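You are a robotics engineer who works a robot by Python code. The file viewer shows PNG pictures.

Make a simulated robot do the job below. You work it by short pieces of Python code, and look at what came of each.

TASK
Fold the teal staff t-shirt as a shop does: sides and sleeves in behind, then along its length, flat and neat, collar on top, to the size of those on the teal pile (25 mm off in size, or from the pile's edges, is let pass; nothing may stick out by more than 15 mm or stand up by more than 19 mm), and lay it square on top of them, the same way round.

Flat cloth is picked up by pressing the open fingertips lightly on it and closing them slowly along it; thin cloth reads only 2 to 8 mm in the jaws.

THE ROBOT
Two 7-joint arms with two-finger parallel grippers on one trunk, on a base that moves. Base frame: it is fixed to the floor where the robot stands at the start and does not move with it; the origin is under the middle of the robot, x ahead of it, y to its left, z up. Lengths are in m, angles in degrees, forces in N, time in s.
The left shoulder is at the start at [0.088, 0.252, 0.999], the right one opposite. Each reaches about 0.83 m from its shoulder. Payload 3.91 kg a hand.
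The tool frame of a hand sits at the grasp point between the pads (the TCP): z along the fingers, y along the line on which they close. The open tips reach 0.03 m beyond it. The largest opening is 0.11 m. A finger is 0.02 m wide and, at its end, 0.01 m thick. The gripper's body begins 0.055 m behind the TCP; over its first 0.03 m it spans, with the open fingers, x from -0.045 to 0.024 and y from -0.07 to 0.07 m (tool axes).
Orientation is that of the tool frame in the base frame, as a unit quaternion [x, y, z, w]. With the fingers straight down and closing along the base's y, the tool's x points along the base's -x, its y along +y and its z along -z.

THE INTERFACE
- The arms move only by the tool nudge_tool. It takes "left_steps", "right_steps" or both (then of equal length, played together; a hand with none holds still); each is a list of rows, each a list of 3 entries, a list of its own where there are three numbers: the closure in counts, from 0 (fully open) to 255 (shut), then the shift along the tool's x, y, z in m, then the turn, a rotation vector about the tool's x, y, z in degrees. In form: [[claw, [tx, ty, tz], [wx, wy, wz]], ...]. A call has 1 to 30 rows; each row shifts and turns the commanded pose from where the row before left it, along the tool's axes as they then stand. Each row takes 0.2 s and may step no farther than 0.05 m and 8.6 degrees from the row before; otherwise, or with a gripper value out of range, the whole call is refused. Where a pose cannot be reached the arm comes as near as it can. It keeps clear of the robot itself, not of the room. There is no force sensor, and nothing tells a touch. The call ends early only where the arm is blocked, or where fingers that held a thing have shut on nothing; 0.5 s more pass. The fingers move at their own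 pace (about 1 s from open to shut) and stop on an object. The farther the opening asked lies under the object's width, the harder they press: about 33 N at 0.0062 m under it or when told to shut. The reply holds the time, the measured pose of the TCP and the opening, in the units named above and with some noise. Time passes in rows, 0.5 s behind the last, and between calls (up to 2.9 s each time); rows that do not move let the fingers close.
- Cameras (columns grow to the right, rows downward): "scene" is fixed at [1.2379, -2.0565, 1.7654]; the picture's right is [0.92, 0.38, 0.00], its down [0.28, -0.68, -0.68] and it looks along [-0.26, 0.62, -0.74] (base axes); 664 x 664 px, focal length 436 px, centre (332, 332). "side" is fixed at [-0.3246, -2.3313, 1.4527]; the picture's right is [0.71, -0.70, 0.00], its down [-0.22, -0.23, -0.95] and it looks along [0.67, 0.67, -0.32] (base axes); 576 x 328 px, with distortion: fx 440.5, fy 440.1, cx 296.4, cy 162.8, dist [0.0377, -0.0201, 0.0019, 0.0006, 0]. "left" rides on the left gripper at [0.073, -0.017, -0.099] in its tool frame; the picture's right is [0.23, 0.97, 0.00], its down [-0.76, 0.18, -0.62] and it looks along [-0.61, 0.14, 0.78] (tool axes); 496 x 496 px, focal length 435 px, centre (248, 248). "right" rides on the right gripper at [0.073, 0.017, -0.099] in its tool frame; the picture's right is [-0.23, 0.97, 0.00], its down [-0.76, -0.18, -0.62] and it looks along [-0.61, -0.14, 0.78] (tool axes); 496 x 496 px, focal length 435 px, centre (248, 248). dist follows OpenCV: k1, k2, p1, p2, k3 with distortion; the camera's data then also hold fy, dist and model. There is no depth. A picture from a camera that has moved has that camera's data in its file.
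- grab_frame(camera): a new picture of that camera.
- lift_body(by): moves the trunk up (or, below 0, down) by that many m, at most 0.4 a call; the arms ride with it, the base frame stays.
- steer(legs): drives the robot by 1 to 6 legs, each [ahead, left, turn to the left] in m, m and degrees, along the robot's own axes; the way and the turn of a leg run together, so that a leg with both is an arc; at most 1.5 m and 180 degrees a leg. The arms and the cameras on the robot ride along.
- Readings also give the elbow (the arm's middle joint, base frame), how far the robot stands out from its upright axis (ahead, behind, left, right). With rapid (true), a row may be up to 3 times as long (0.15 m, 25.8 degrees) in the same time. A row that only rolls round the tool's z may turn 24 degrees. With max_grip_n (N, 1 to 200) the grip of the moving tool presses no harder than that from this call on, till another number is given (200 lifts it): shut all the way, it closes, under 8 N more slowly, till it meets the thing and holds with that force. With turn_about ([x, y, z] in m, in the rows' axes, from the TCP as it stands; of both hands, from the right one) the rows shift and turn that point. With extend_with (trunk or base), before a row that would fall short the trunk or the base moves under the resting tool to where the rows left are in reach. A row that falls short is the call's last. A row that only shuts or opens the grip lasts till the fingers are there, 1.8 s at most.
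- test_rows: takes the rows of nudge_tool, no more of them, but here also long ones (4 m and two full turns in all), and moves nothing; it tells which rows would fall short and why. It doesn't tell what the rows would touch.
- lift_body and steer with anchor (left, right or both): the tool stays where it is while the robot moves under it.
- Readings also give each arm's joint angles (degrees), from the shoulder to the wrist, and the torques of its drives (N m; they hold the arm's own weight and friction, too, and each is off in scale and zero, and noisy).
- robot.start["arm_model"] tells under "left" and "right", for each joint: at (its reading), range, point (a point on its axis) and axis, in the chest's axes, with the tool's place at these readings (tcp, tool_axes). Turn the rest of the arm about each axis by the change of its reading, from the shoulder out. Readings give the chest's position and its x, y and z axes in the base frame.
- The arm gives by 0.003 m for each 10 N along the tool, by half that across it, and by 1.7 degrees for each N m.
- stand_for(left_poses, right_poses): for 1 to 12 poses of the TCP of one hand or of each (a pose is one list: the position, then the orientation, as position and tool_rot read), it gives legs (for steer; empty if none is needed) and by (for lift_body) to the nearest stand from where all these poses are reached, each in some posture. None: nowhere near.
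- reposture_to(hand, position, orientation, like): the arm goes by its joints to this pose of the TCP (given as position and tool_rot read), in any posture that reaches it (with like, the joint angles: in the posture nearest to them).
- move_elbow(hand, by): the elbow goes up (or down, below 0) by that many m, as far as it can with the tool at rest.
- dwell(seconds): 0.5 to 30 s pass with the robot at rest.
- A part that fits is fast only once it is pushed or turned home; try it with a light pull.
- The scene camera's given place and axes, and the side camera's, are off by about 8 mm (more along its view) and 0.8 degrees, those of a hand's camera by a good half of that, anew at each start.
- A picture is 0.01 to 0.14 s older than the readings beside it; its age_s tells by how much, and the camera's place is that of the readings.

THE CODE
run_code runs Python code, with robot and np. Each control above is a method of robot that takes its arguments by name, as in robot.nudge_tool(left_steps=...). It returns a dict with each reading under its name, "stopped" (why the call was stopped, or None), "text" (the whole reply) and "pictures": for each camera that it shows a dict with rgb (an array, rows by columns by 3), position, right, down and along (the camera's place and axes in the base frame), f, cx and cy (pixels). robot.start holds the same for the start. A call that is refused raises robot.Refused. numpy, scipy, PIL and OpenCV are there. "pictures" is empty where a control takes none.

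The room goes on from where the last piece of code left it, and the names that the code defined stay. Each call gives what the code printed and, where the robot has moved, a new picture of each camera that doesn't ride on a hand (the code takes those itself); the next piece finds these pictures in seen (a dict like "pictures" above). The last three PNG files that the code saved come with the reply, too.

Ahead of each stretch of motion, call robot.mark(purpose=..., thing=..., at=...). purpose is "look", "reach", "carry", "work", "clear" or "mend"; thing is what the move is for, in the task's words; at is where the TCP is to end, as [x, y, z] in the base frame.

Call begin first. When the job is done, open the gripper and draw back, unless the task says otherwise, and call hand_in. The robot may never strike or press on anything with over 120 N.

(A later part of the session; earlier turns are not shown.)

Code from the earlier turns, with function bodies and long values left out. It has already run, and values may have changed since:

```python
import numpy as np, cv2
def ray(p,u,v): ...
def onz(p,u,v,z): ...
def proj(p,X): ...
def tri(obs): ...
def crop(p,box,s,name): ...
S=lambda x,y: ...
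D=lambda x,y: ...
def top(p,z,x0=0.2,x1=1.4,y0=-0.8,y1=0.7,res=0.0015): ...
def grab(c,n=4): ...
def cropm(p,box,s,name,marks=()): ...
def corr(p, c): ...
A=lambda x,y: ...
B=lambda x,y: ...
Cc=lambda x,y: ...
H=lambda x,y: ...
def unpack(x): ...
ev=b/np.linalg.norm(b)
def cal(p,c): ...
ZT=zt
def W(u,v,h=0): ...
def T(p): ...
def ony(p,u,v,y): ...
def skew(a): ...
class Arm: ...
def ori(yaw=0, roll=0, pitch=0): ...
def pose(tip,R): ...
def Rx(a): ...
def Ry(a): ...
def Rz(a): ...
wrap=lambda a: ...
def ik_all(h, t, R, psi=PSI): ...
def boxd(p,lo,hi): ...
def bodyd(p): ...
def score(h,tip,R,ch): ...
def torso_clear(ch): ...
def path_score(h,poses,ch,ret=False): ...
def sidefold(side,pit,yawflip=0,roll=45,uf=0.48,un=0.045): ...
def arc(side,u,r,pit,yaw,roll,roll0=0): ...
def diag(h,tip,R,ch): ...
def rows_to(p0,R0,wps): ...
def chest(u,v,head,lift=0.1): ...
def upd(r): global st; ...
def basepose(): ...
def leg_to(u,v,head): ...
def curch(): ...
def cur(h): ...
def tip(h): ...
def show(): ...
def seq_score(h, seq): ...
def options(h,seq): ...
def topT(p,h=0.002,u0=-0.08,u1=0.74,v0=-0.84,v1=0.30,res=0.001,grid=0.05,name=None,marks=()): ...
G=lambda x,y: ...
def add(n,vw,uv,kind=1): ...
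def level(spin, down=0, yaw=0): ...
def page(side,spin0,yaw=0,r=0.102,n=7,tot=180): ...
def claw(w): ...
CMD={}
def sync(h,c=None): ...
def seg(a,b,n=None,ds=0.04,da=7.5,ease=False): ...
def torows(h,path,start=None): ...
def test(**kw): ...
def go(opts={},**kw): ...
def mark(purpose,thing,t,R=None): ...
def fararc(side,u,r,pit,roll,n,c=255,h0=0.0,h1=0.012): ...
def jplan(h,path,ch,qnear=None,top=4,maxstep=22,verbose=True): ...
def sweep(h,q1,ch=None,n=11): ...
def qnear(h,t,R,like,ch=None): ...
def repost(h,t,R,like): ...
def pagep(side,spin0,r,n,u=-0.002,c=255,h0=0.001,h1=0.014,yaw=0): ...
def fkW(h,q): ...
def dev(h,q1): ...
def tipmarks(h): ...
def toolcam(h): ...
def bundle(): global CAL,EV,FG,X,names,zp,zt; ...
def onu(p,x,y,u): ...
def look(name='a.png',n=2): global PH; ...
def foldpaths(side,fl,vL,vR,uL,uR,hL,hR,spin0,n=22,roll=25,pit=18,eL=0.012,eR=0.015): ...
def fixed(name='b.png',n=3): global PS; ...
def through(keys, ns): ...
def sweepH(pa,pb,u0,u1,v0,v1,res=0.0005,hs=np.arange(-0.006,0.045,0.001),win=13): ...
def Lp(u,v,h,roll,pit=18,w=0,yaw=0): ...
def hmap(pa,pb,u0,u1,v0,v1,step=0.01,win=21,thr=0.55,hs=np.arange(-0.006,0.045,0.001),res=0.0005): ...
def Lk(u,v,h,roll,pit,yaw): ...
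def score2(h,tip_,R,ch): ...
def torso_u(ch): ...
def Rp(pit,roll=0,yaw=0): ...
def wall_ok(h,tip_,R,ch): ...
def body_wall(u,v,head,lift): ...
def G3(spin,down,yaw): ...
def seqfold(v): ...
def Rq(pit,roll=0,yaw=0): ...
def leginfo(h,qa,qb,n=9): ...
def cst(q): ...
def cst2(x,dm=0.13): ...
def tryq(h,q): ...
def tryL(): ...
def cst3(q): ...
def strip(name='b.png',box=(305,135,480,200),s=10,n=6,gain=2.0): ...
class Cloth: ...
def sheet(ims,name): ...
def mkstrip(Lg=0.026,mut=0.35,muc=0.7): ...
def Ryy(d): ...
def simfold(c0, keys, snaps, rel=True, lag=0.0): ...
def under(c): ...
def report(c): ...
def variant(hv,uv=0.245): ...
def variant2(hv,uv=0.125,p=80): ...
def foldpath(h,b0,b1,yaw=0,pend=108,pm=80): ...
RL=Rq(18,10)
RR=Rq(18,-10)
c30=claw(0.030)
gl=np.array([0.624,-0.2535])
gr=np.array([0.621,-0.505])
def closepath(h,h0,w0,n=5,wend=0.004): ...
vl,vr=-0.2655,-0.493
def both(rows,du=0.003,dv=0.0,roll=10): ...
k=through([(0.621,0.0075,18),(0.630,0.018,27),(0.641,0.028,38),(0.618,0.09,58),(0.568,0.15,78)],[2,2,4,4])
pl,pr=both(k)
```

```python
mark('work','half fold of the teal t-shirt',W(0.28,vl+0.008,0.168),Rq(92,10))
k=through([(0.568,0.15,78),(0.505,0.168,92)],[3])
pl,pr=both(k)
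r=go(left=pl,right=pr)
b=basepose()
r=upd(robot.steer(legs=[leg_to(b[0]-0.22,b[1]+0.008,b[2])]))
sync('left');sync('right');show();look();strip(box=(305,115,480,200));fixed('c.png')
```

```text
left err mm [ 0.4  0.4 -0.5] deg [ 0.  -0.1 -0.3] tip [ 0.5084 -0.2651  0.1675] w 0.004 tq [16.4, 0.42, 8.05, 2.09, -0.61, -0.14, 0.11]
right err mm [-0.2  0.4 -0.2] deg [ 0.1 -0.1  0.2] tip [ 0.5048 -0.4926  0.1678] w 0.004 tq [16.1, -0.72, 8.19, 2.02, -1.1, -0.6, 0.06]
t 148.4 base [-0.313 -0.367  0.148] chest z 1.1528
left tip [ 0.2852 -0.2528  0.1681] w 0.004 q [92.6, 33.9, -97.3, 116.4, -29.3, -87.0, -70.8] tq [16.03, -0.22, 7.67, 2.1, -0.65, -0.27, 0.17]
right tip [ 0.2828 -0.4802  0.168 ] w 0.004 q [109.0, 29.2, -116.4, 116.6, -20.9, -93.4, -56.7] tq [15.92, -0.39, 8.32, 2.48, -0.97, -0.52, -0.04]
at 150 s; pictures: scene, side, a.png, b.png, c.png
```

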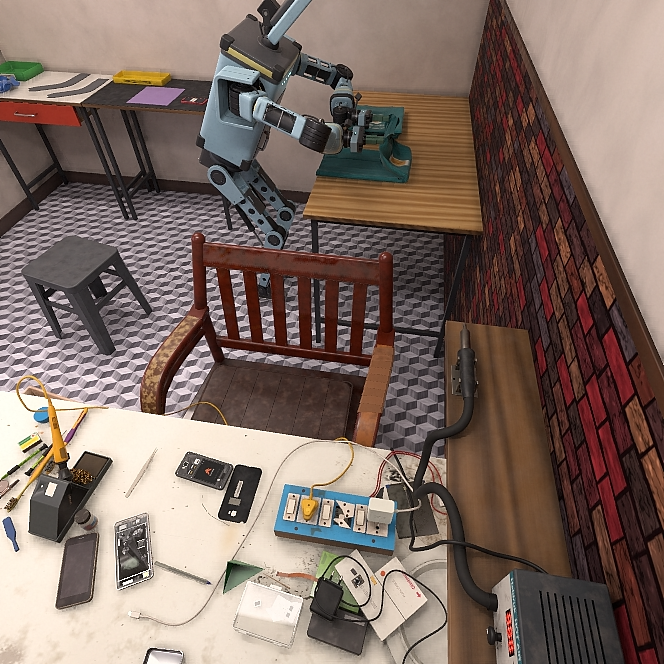

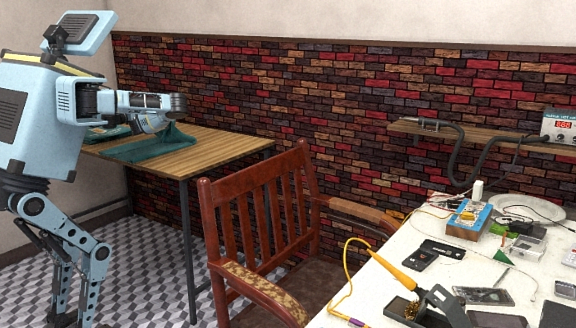

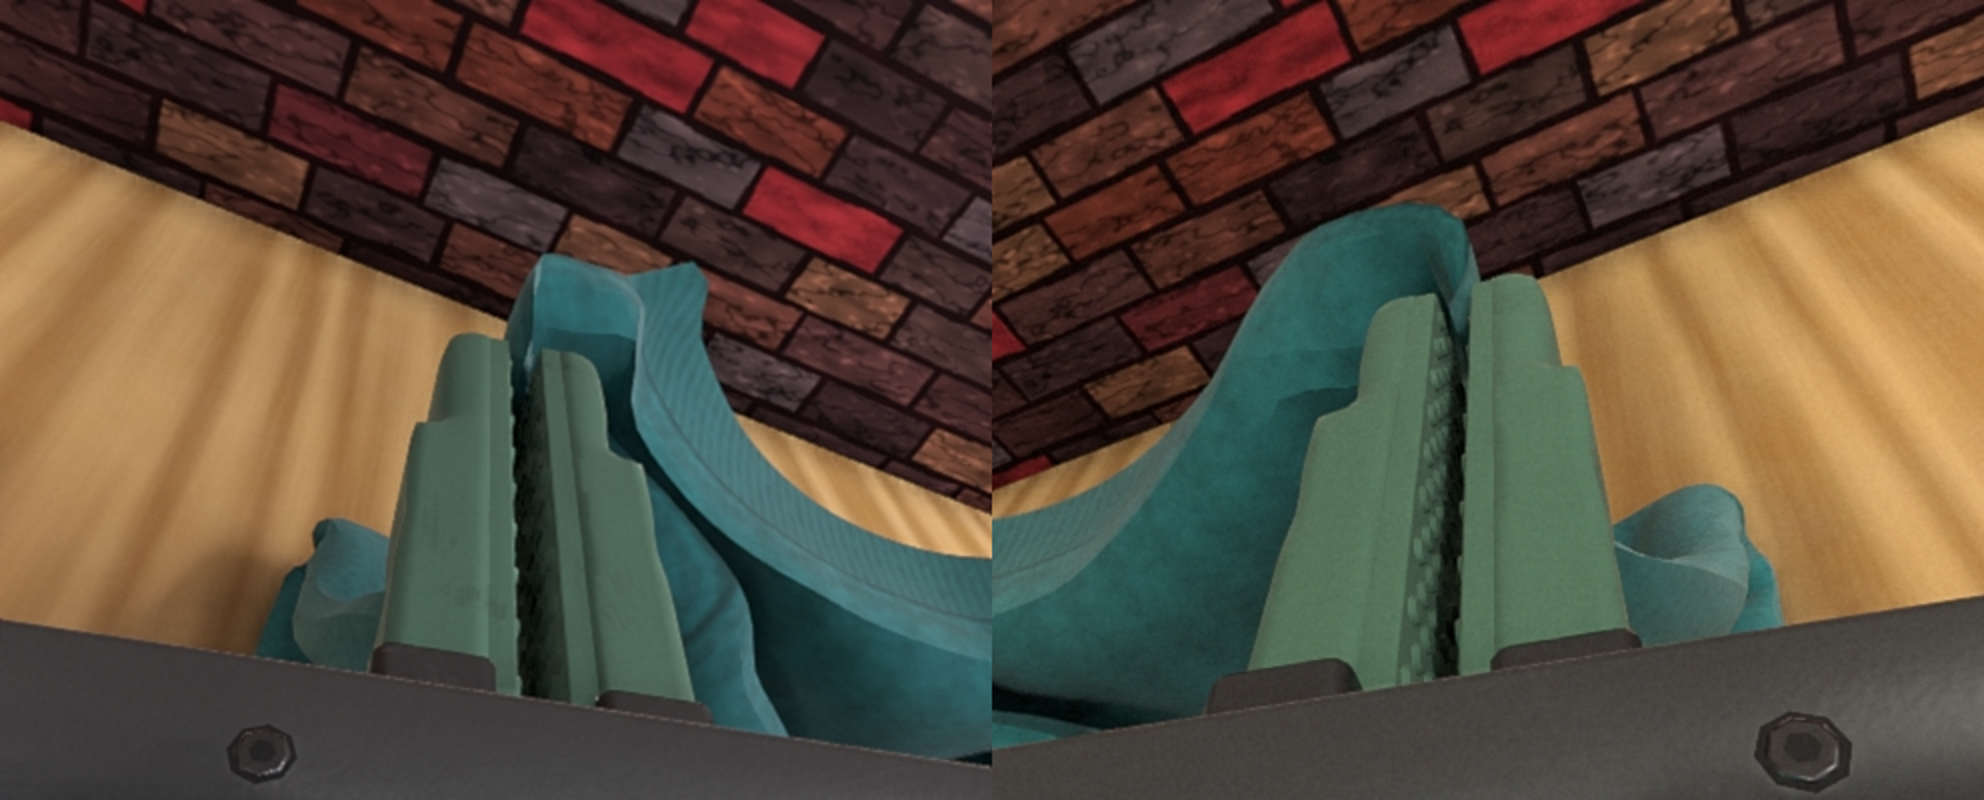

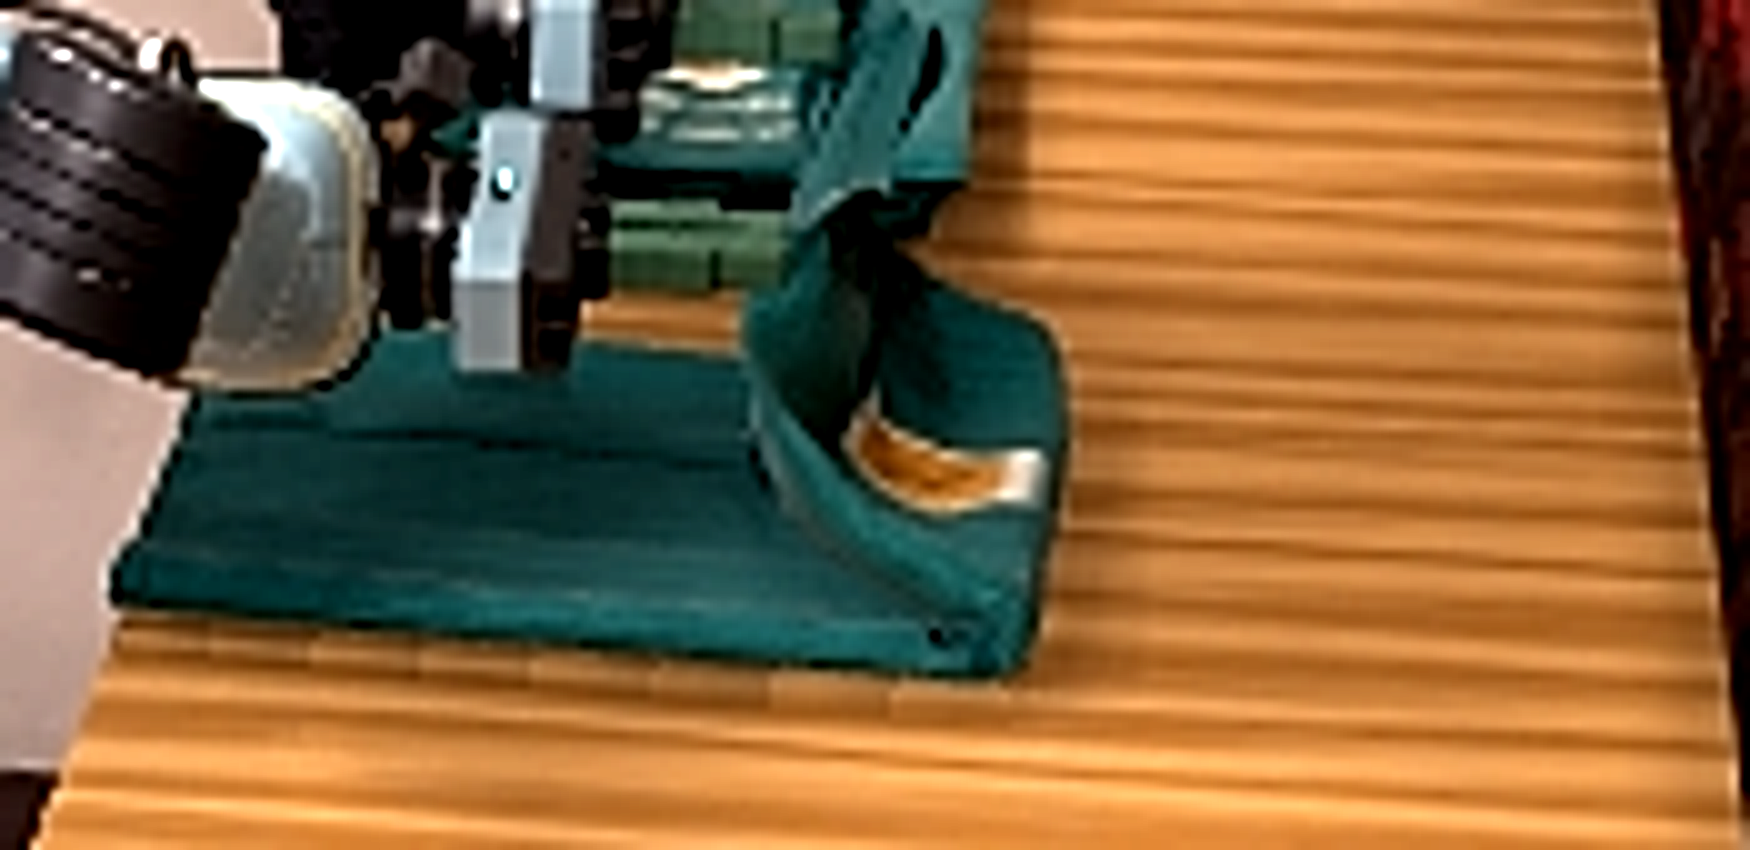

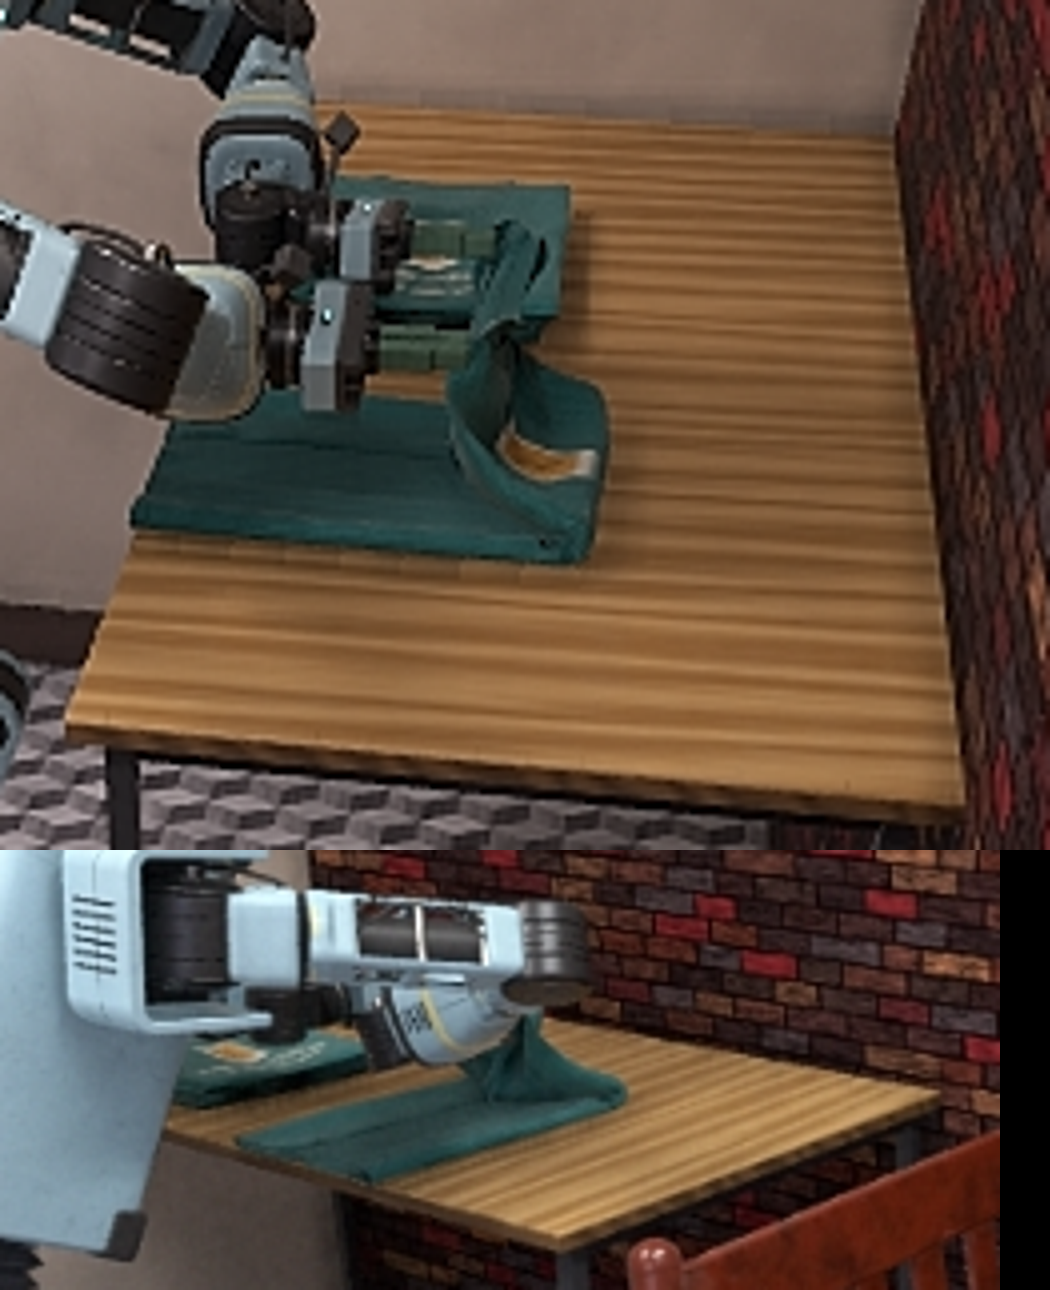

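```python
tl,tr=T(CMD['left'][0]),T(CMD['right'][0]);vc=(tl[1]+tr[1])/2;print(vc)
mark('work','half fold of the teal t-shirt',W(0.105,-0.243,0.16),Rq(104,10))
pl=seg(CMD['left'],(W(0.272,vc+0.1215,0.162),Rq(104,10),255),2);pr=seg(CMD['right'],(W(0.270,vc-0.1215,0.162),Rq(104,-10),255),2)
r=go(left=pl,right=pr)
b=basepose()
r=upd(robot.steer(legs=[leg_to(b[0]-0.16,b[1]+0.001,b[2])]))
sync('left');sync('right');show();look();strip(box=(305,115,480,200));fixed('c.png')
```

```text
-0.3664810658406804
left err mm [ 0.9 -0.3  0.5] deg [-0.3  0.1  0.1] tip [ 0.2729 -0.2452  0.1625] w 0.004 tq [15.89, 0.35, 7.48, 2.09, -0.63, -0.28, 0.19]
right err mm [ 0.3 -0.6  0.6] deg [ 0.1 -0.   0.3] tip [ 0.2703 -0.4886  0.1626] w 0.004 tq [16.01, 0.38, 8.22, 2.99, -0.89, -0.39, 0.0]
t 153.2 base [-0.464 -0.368  0.048] chest z 1.1526
left tip [ 0.1176 -0.2419  0.1622] w 0.004 q [88.8, 32.6, -101.4, 111.6, -45.9, -91.3, -65.5] tq [15.48, -0.07, 7.32, 2.22, -0.65, -0.35, 0.13]
right tip [ 0.1166 -0.4857  0.162 ] w 0.004 q [102.1, 27.7, -117.5, 111.5, -36.7, -100.6, -55.5] tq [15.66, -0.19, 8.17, 2.51, -0.99, -0.46, -0.02]
at 154 s; pictures: scene, side, a.png, b.png, c.png
```

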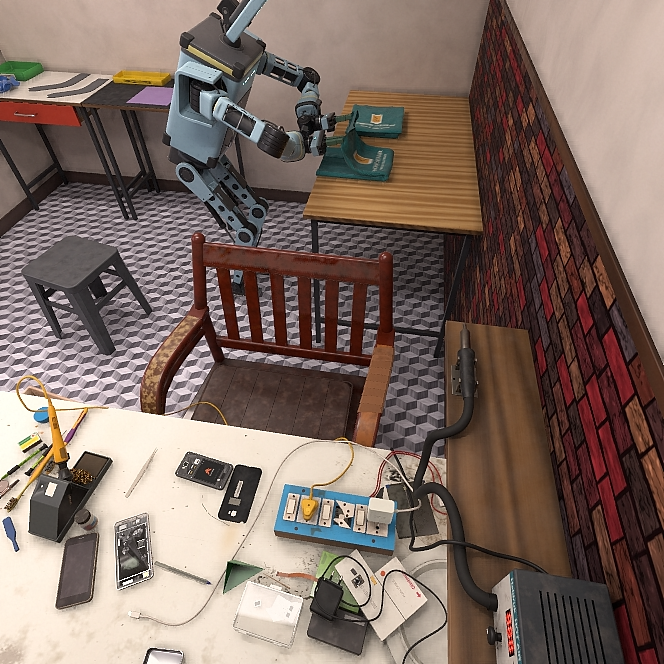

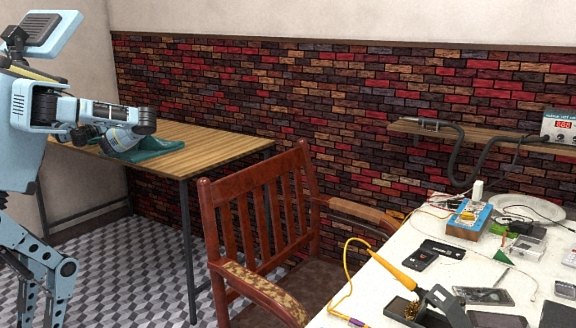

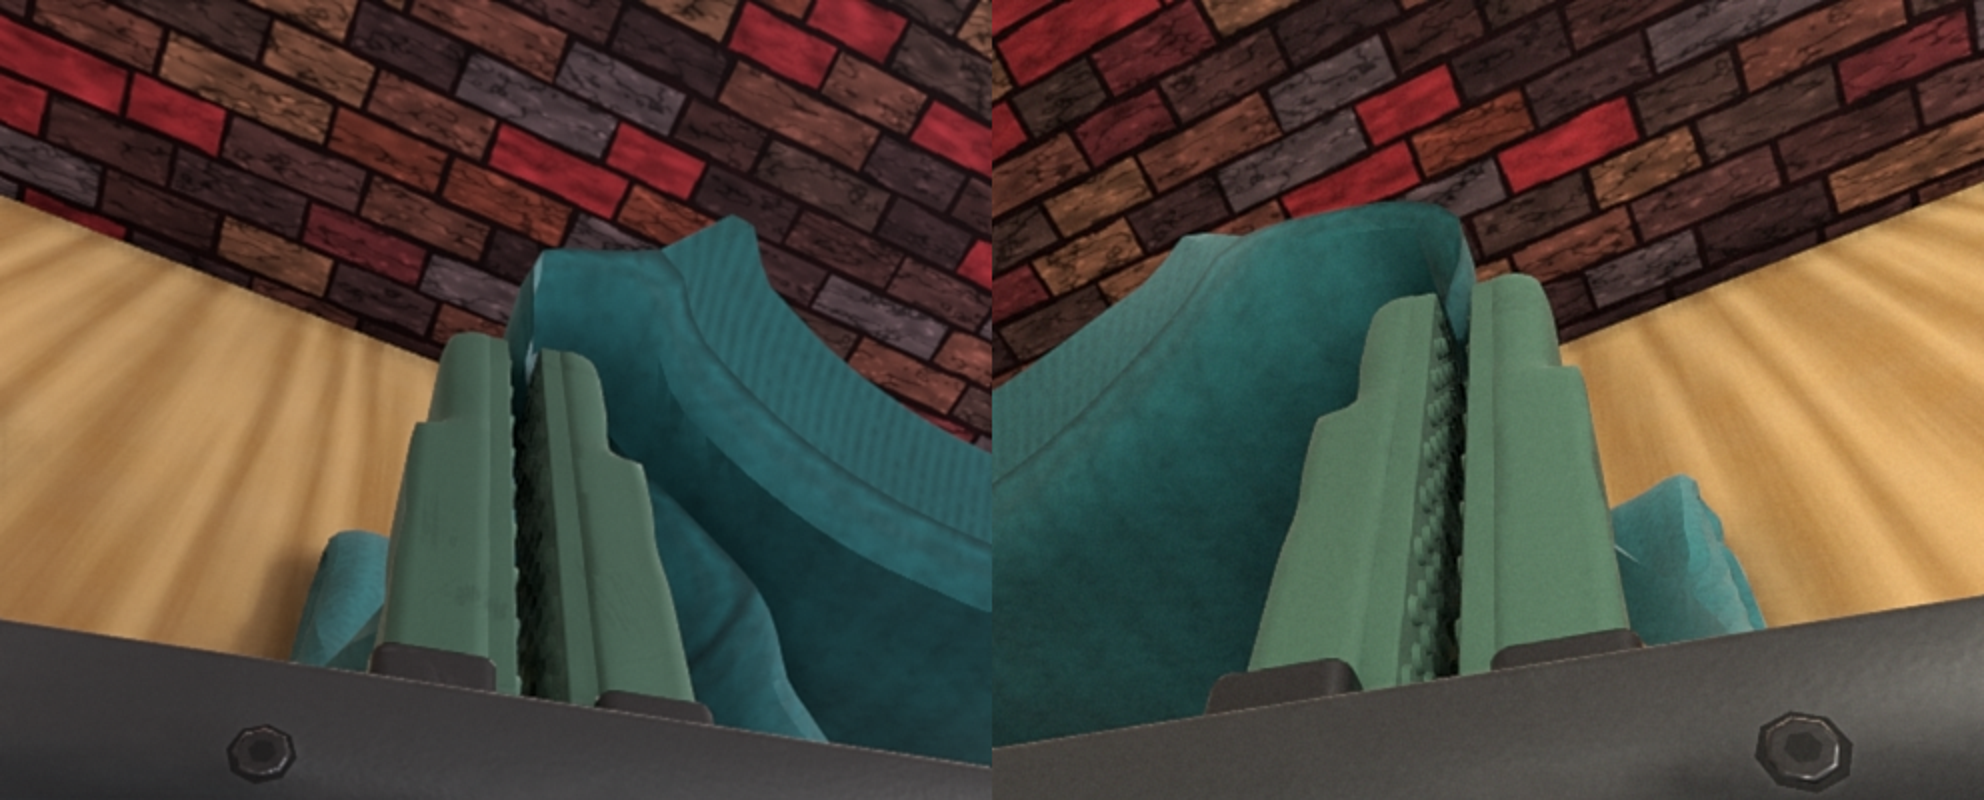

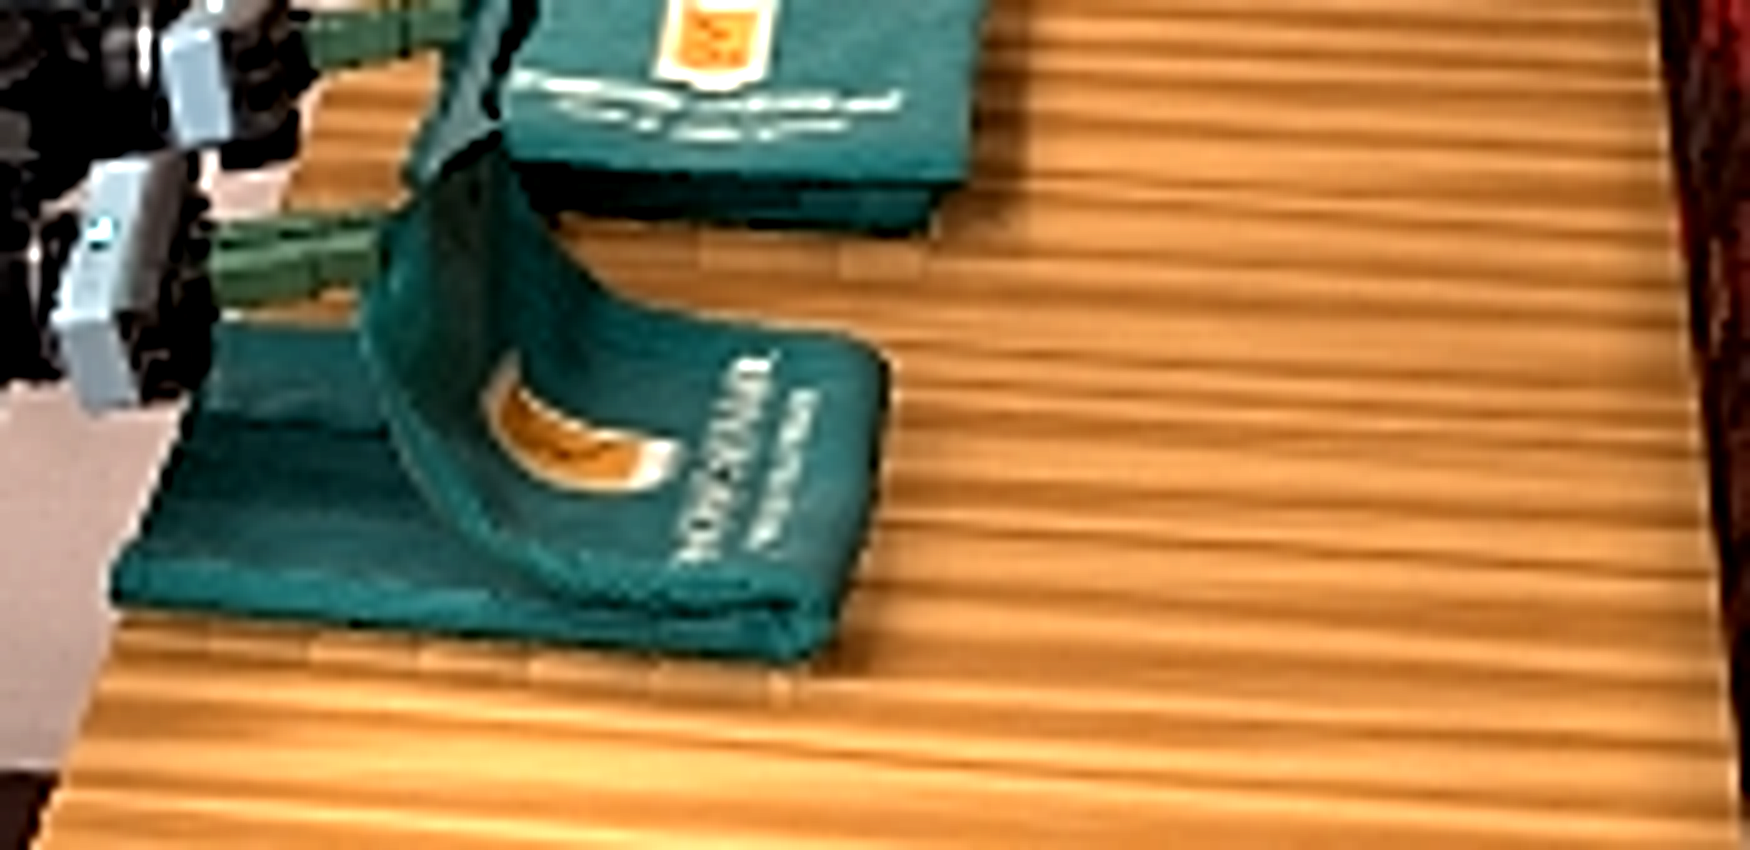

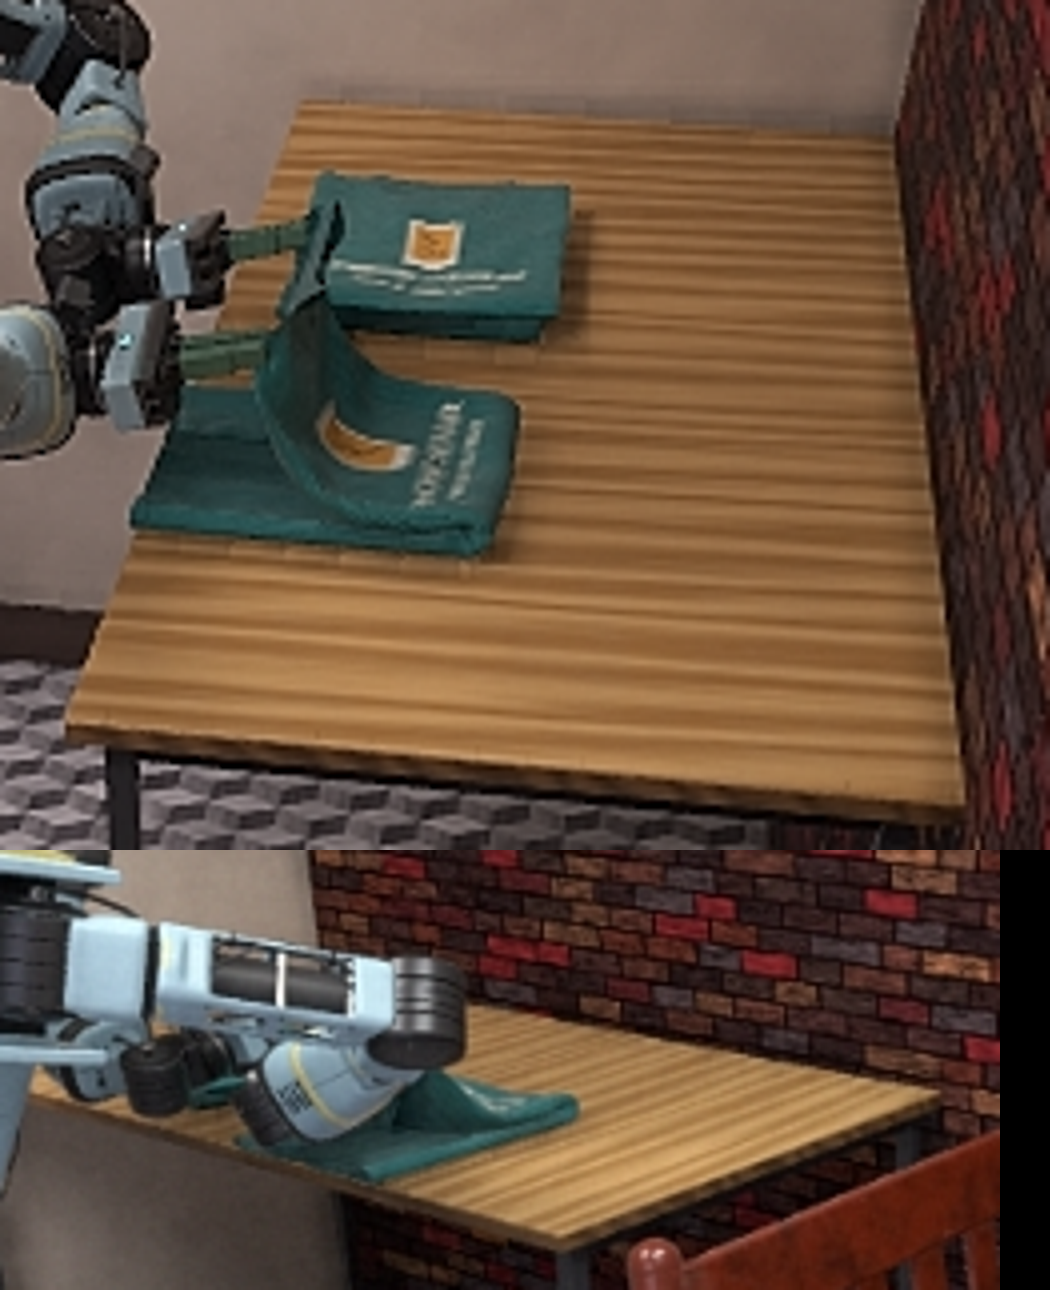

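```python
p=PS['scene'];S=lambda x,y:(305+x/10,115+y/10)
for nm,xy,h in [('fold R',(838,625),0.017),('fold mid',(868,500),0.017),('fold L',(892,375),0.017),('hem R',(110,580),0.01),('hem L',(213,325),0.015),('edge R',(120,615),0.0),('edge L',(243,315),0.0),('edge RR',(35,830),0)]:
    print(nm,T(onz(p,*S(*xy),ZT+h)).round(4))
for h,xy in (('left',(335,535)),('right',(1685-992,478))):
    print(h,[T(onz(PH[h],*H(*xy),ZT+z)).round(3) for z in (0.02,0.03)])
topT(p,0.02,-0.06,0.42,-0.56,-0.16,0.0006,0.02,'a.png');
for h in ('left','right'):
    v=T(CMD[h][0])[1];sg=1 if h=='left' else -1
    print(h,[(pt,round(score(h,W(0.015,v,0.04),Rq(pt,10*sg),curch())[0].max())) for pt in (100,110,120,130)])
```

```text
fold R [ 0.3146 -0.4978  0.017 ]
fold mid [ 0.319  -0.3836  0.017 ]
fold L [ 0.3209 -0.2605  0.017 ]
hem R [-0.0074 -0.4957  0.01  ]
hem L [-0.0038 -0.2553  0.015 ]
edge R [-0.001  -0.5071  0.    ]
edge L [ 0.0029 -0.2107  0.    ]
edge RR [-0.0021 -0.688   0.    ]
left [array([ 0.315, -0.235,  0.02 ]), array([ 0.296, -0.233,  0.03 ])]
right [array([ 0.346, -0.507,  0.02 ]), array([ 0.325, -0.507,  0.03 ])]
left [(100, 34), (110, 43), (120, 42), (130, 37)]
right [(100, 35), (110, 44), (120, 42), (130, 36)]
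at 154 s; pictures: a.png
```

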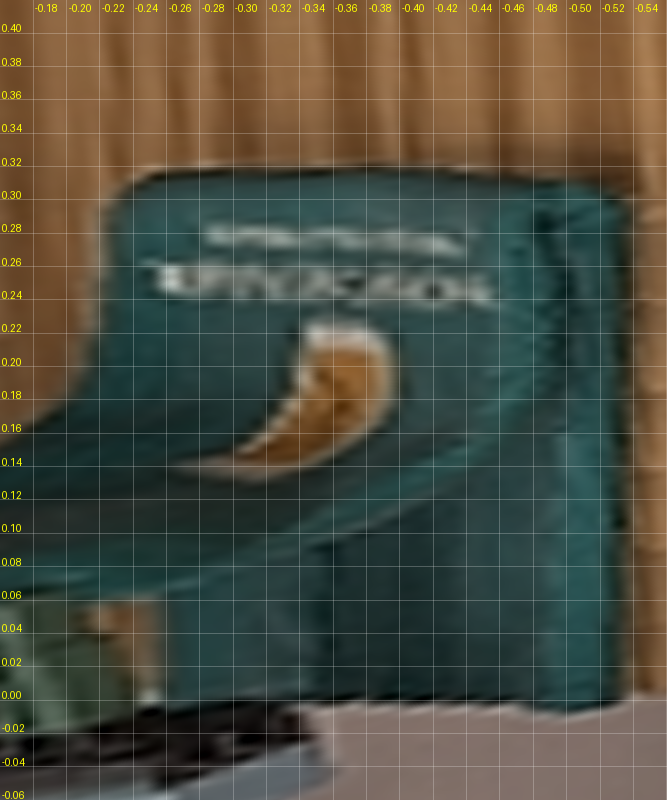

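```python
mark('work','half fold of the teal t-shirt',W(0.016,-0.244,0.04),Rq(112,10))
k=through([(0.117,0.162,104,-0.3638),(0.070,0.115,107,-0.365),(0.035,0.067,110,-0.366),(0.017,0.040,112,-0.366)],[3,3,3])
pl=[(W(u+0.001,c+0.123,h),Rq(p,10),255) for u,h,p,c in k];pr=[(W(u,c-0.123,h),Rq(p,-10),255) for u,h,p,c in k]
test(left=pl,right=pr)
r=go(left=pl,right=pr);look();strip(box=(295,125,420,200),s=12);fixed('c.png')
```

```text
every row is in reach
left err mm [-1.  -0.3 -0.1] deg [ 0.  -0.1  0. ] tip [ 0.017  -0.2433  0.0399] w 0.004 tq [11.02, -0.44, 4.58, 3.55, -0.45, -0.38, 0.2]
right err mm [-0.5  0.2  0.5] deg [ 0.3 -0.1 -0.2] tip [ 0.0165 -0.4888  0.0405] w 0.004 tq [10.31, -0.16, 5.57, 5.65, -0.85, -0.45, -0.05]
at 157 s; pictures: scene, side, a.png, b.png, c.png
```

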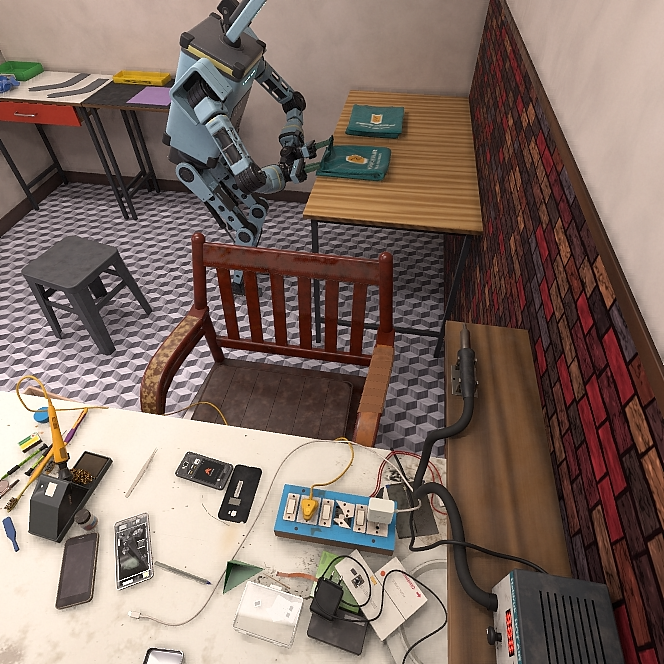

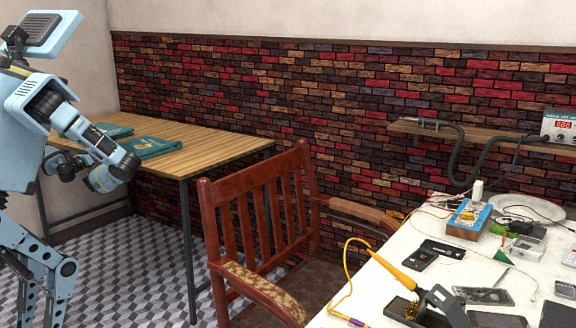

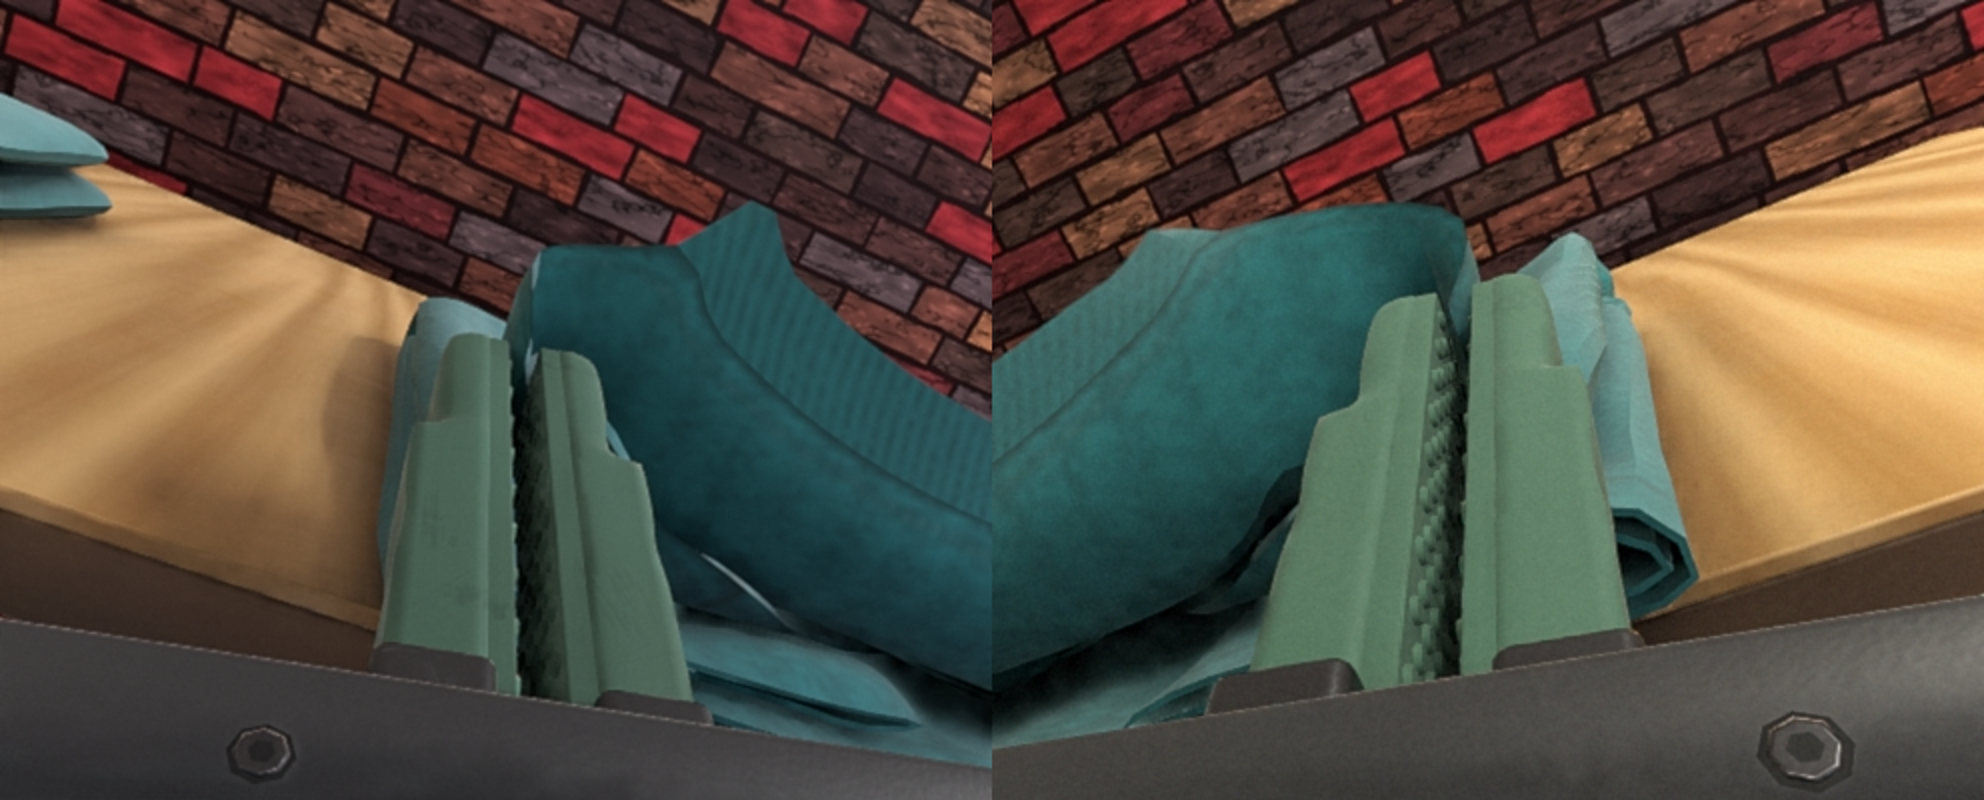

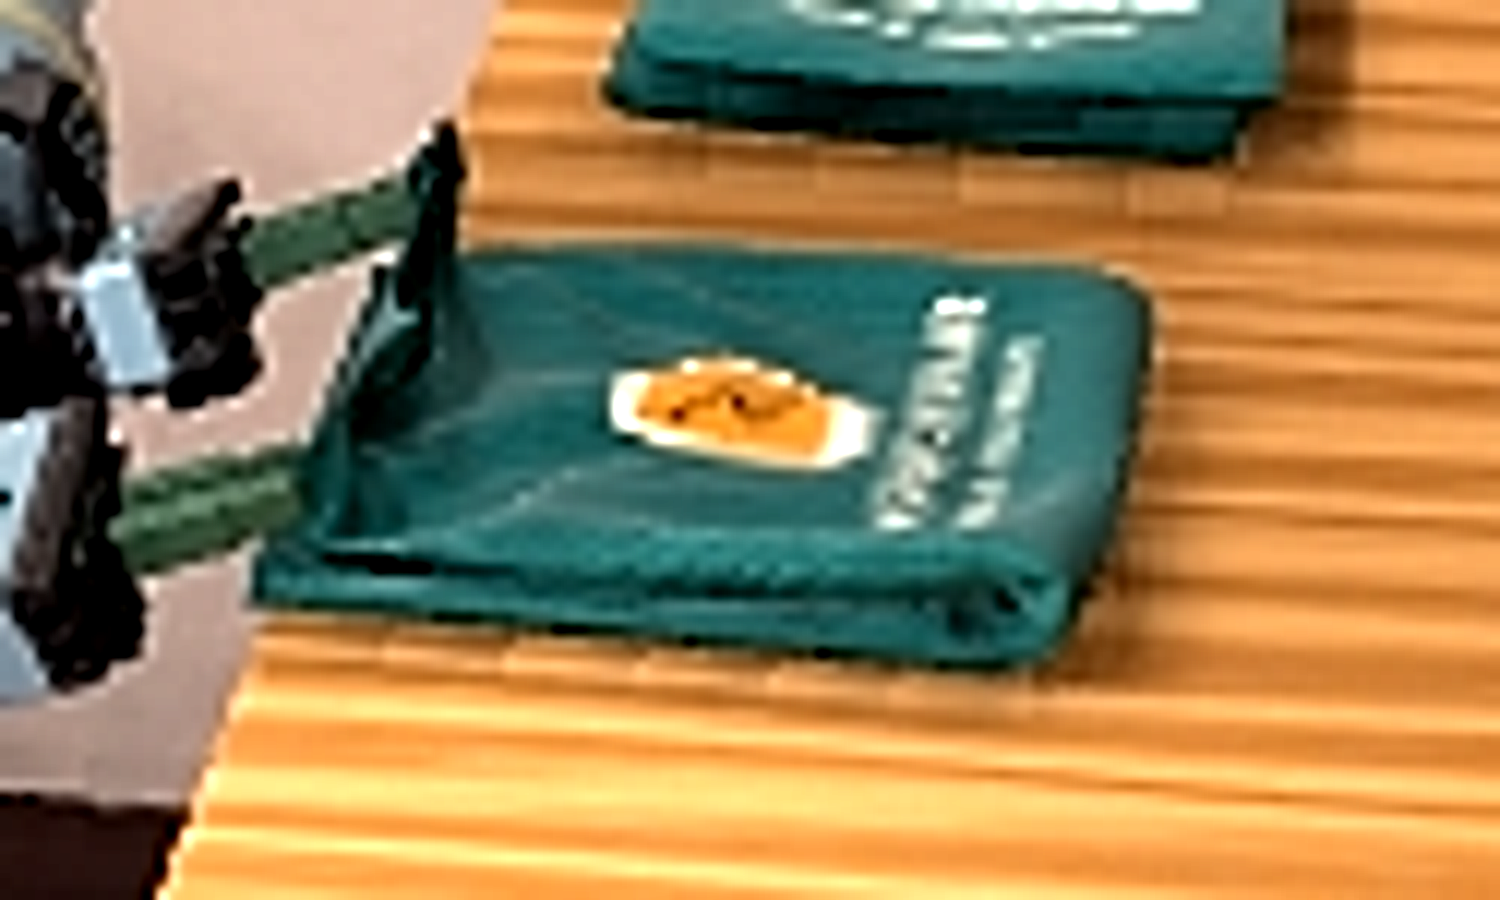

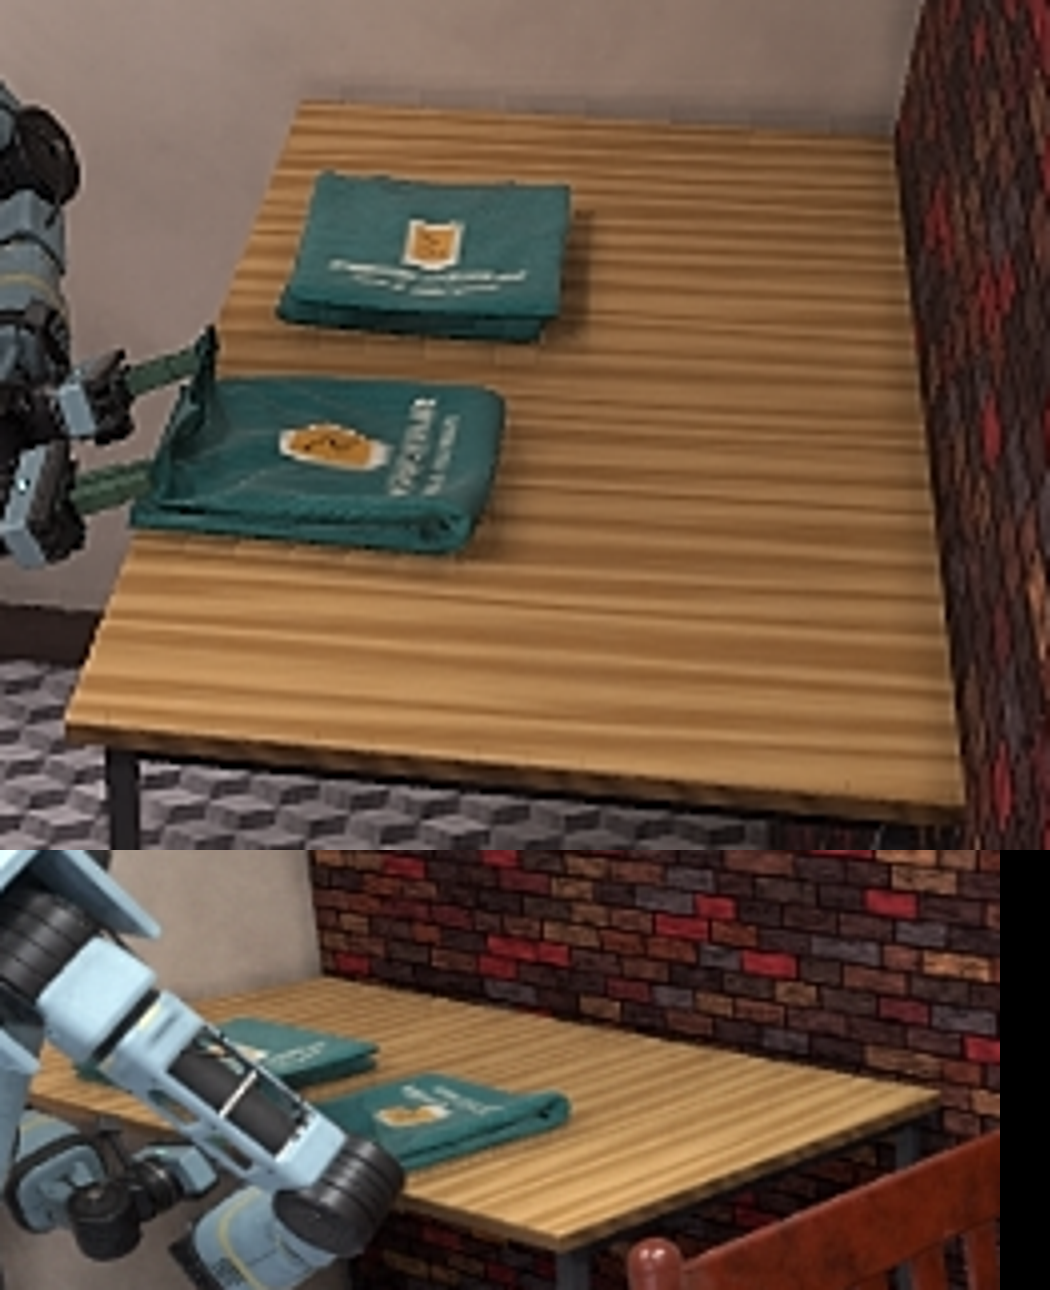

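```python
mark('clear','shoulders of the teal t-shirt',W(-0.10,-0.235,0.07),Rq(85,10))
c25=claw(0.025)
k=through([(0.017,0.040,112,0.123),(0.010,0.039,112,0.124),(-0.035,0.028,110,0.131),(-0.09,0.03,100,0.135),(-0.10,0.075,80,0.135)],[2,2,2,3])
pl=[(CMD['left'][0],CMD['left'][1],c25)]+[(W(u,-0.366+c,h),Rq(p,10),c25) for u,h,p,c in k]
pr=[(CMD['right'][0],CMD['right'][1],c25)]+[(W(u,-0.366-c,h),Rq(p,-10),c25) for u,h,p,c in k]
test(left=pl,right=pr)
r=go(left=pl,right=pr);look();strip(box=(295,125,420,200),s=12);fixed('c.png')
```

```text
every row is in reach
left err mm [-0.1  0.2  0.4] deg [ 0.1 -0.1 -0.2] tip [-0.1001 -0.2308  0.0754] w 0.0248 tq [6.58, 2.24, 2.88, 5.05, -0.72, 0.16, 0.18]
right err mm [-0.5 -0.1 -0.1] deg [ 0.   0.  -0.3] tip [-0.1005 -0.5011  0.0749] w 0.0251 tq [6.43, 1.66, 4.26, 7.38, -0.96, 0.09, -0.01]
at 159 s; pictures: scene, side, a.png, b.png, c.png
```

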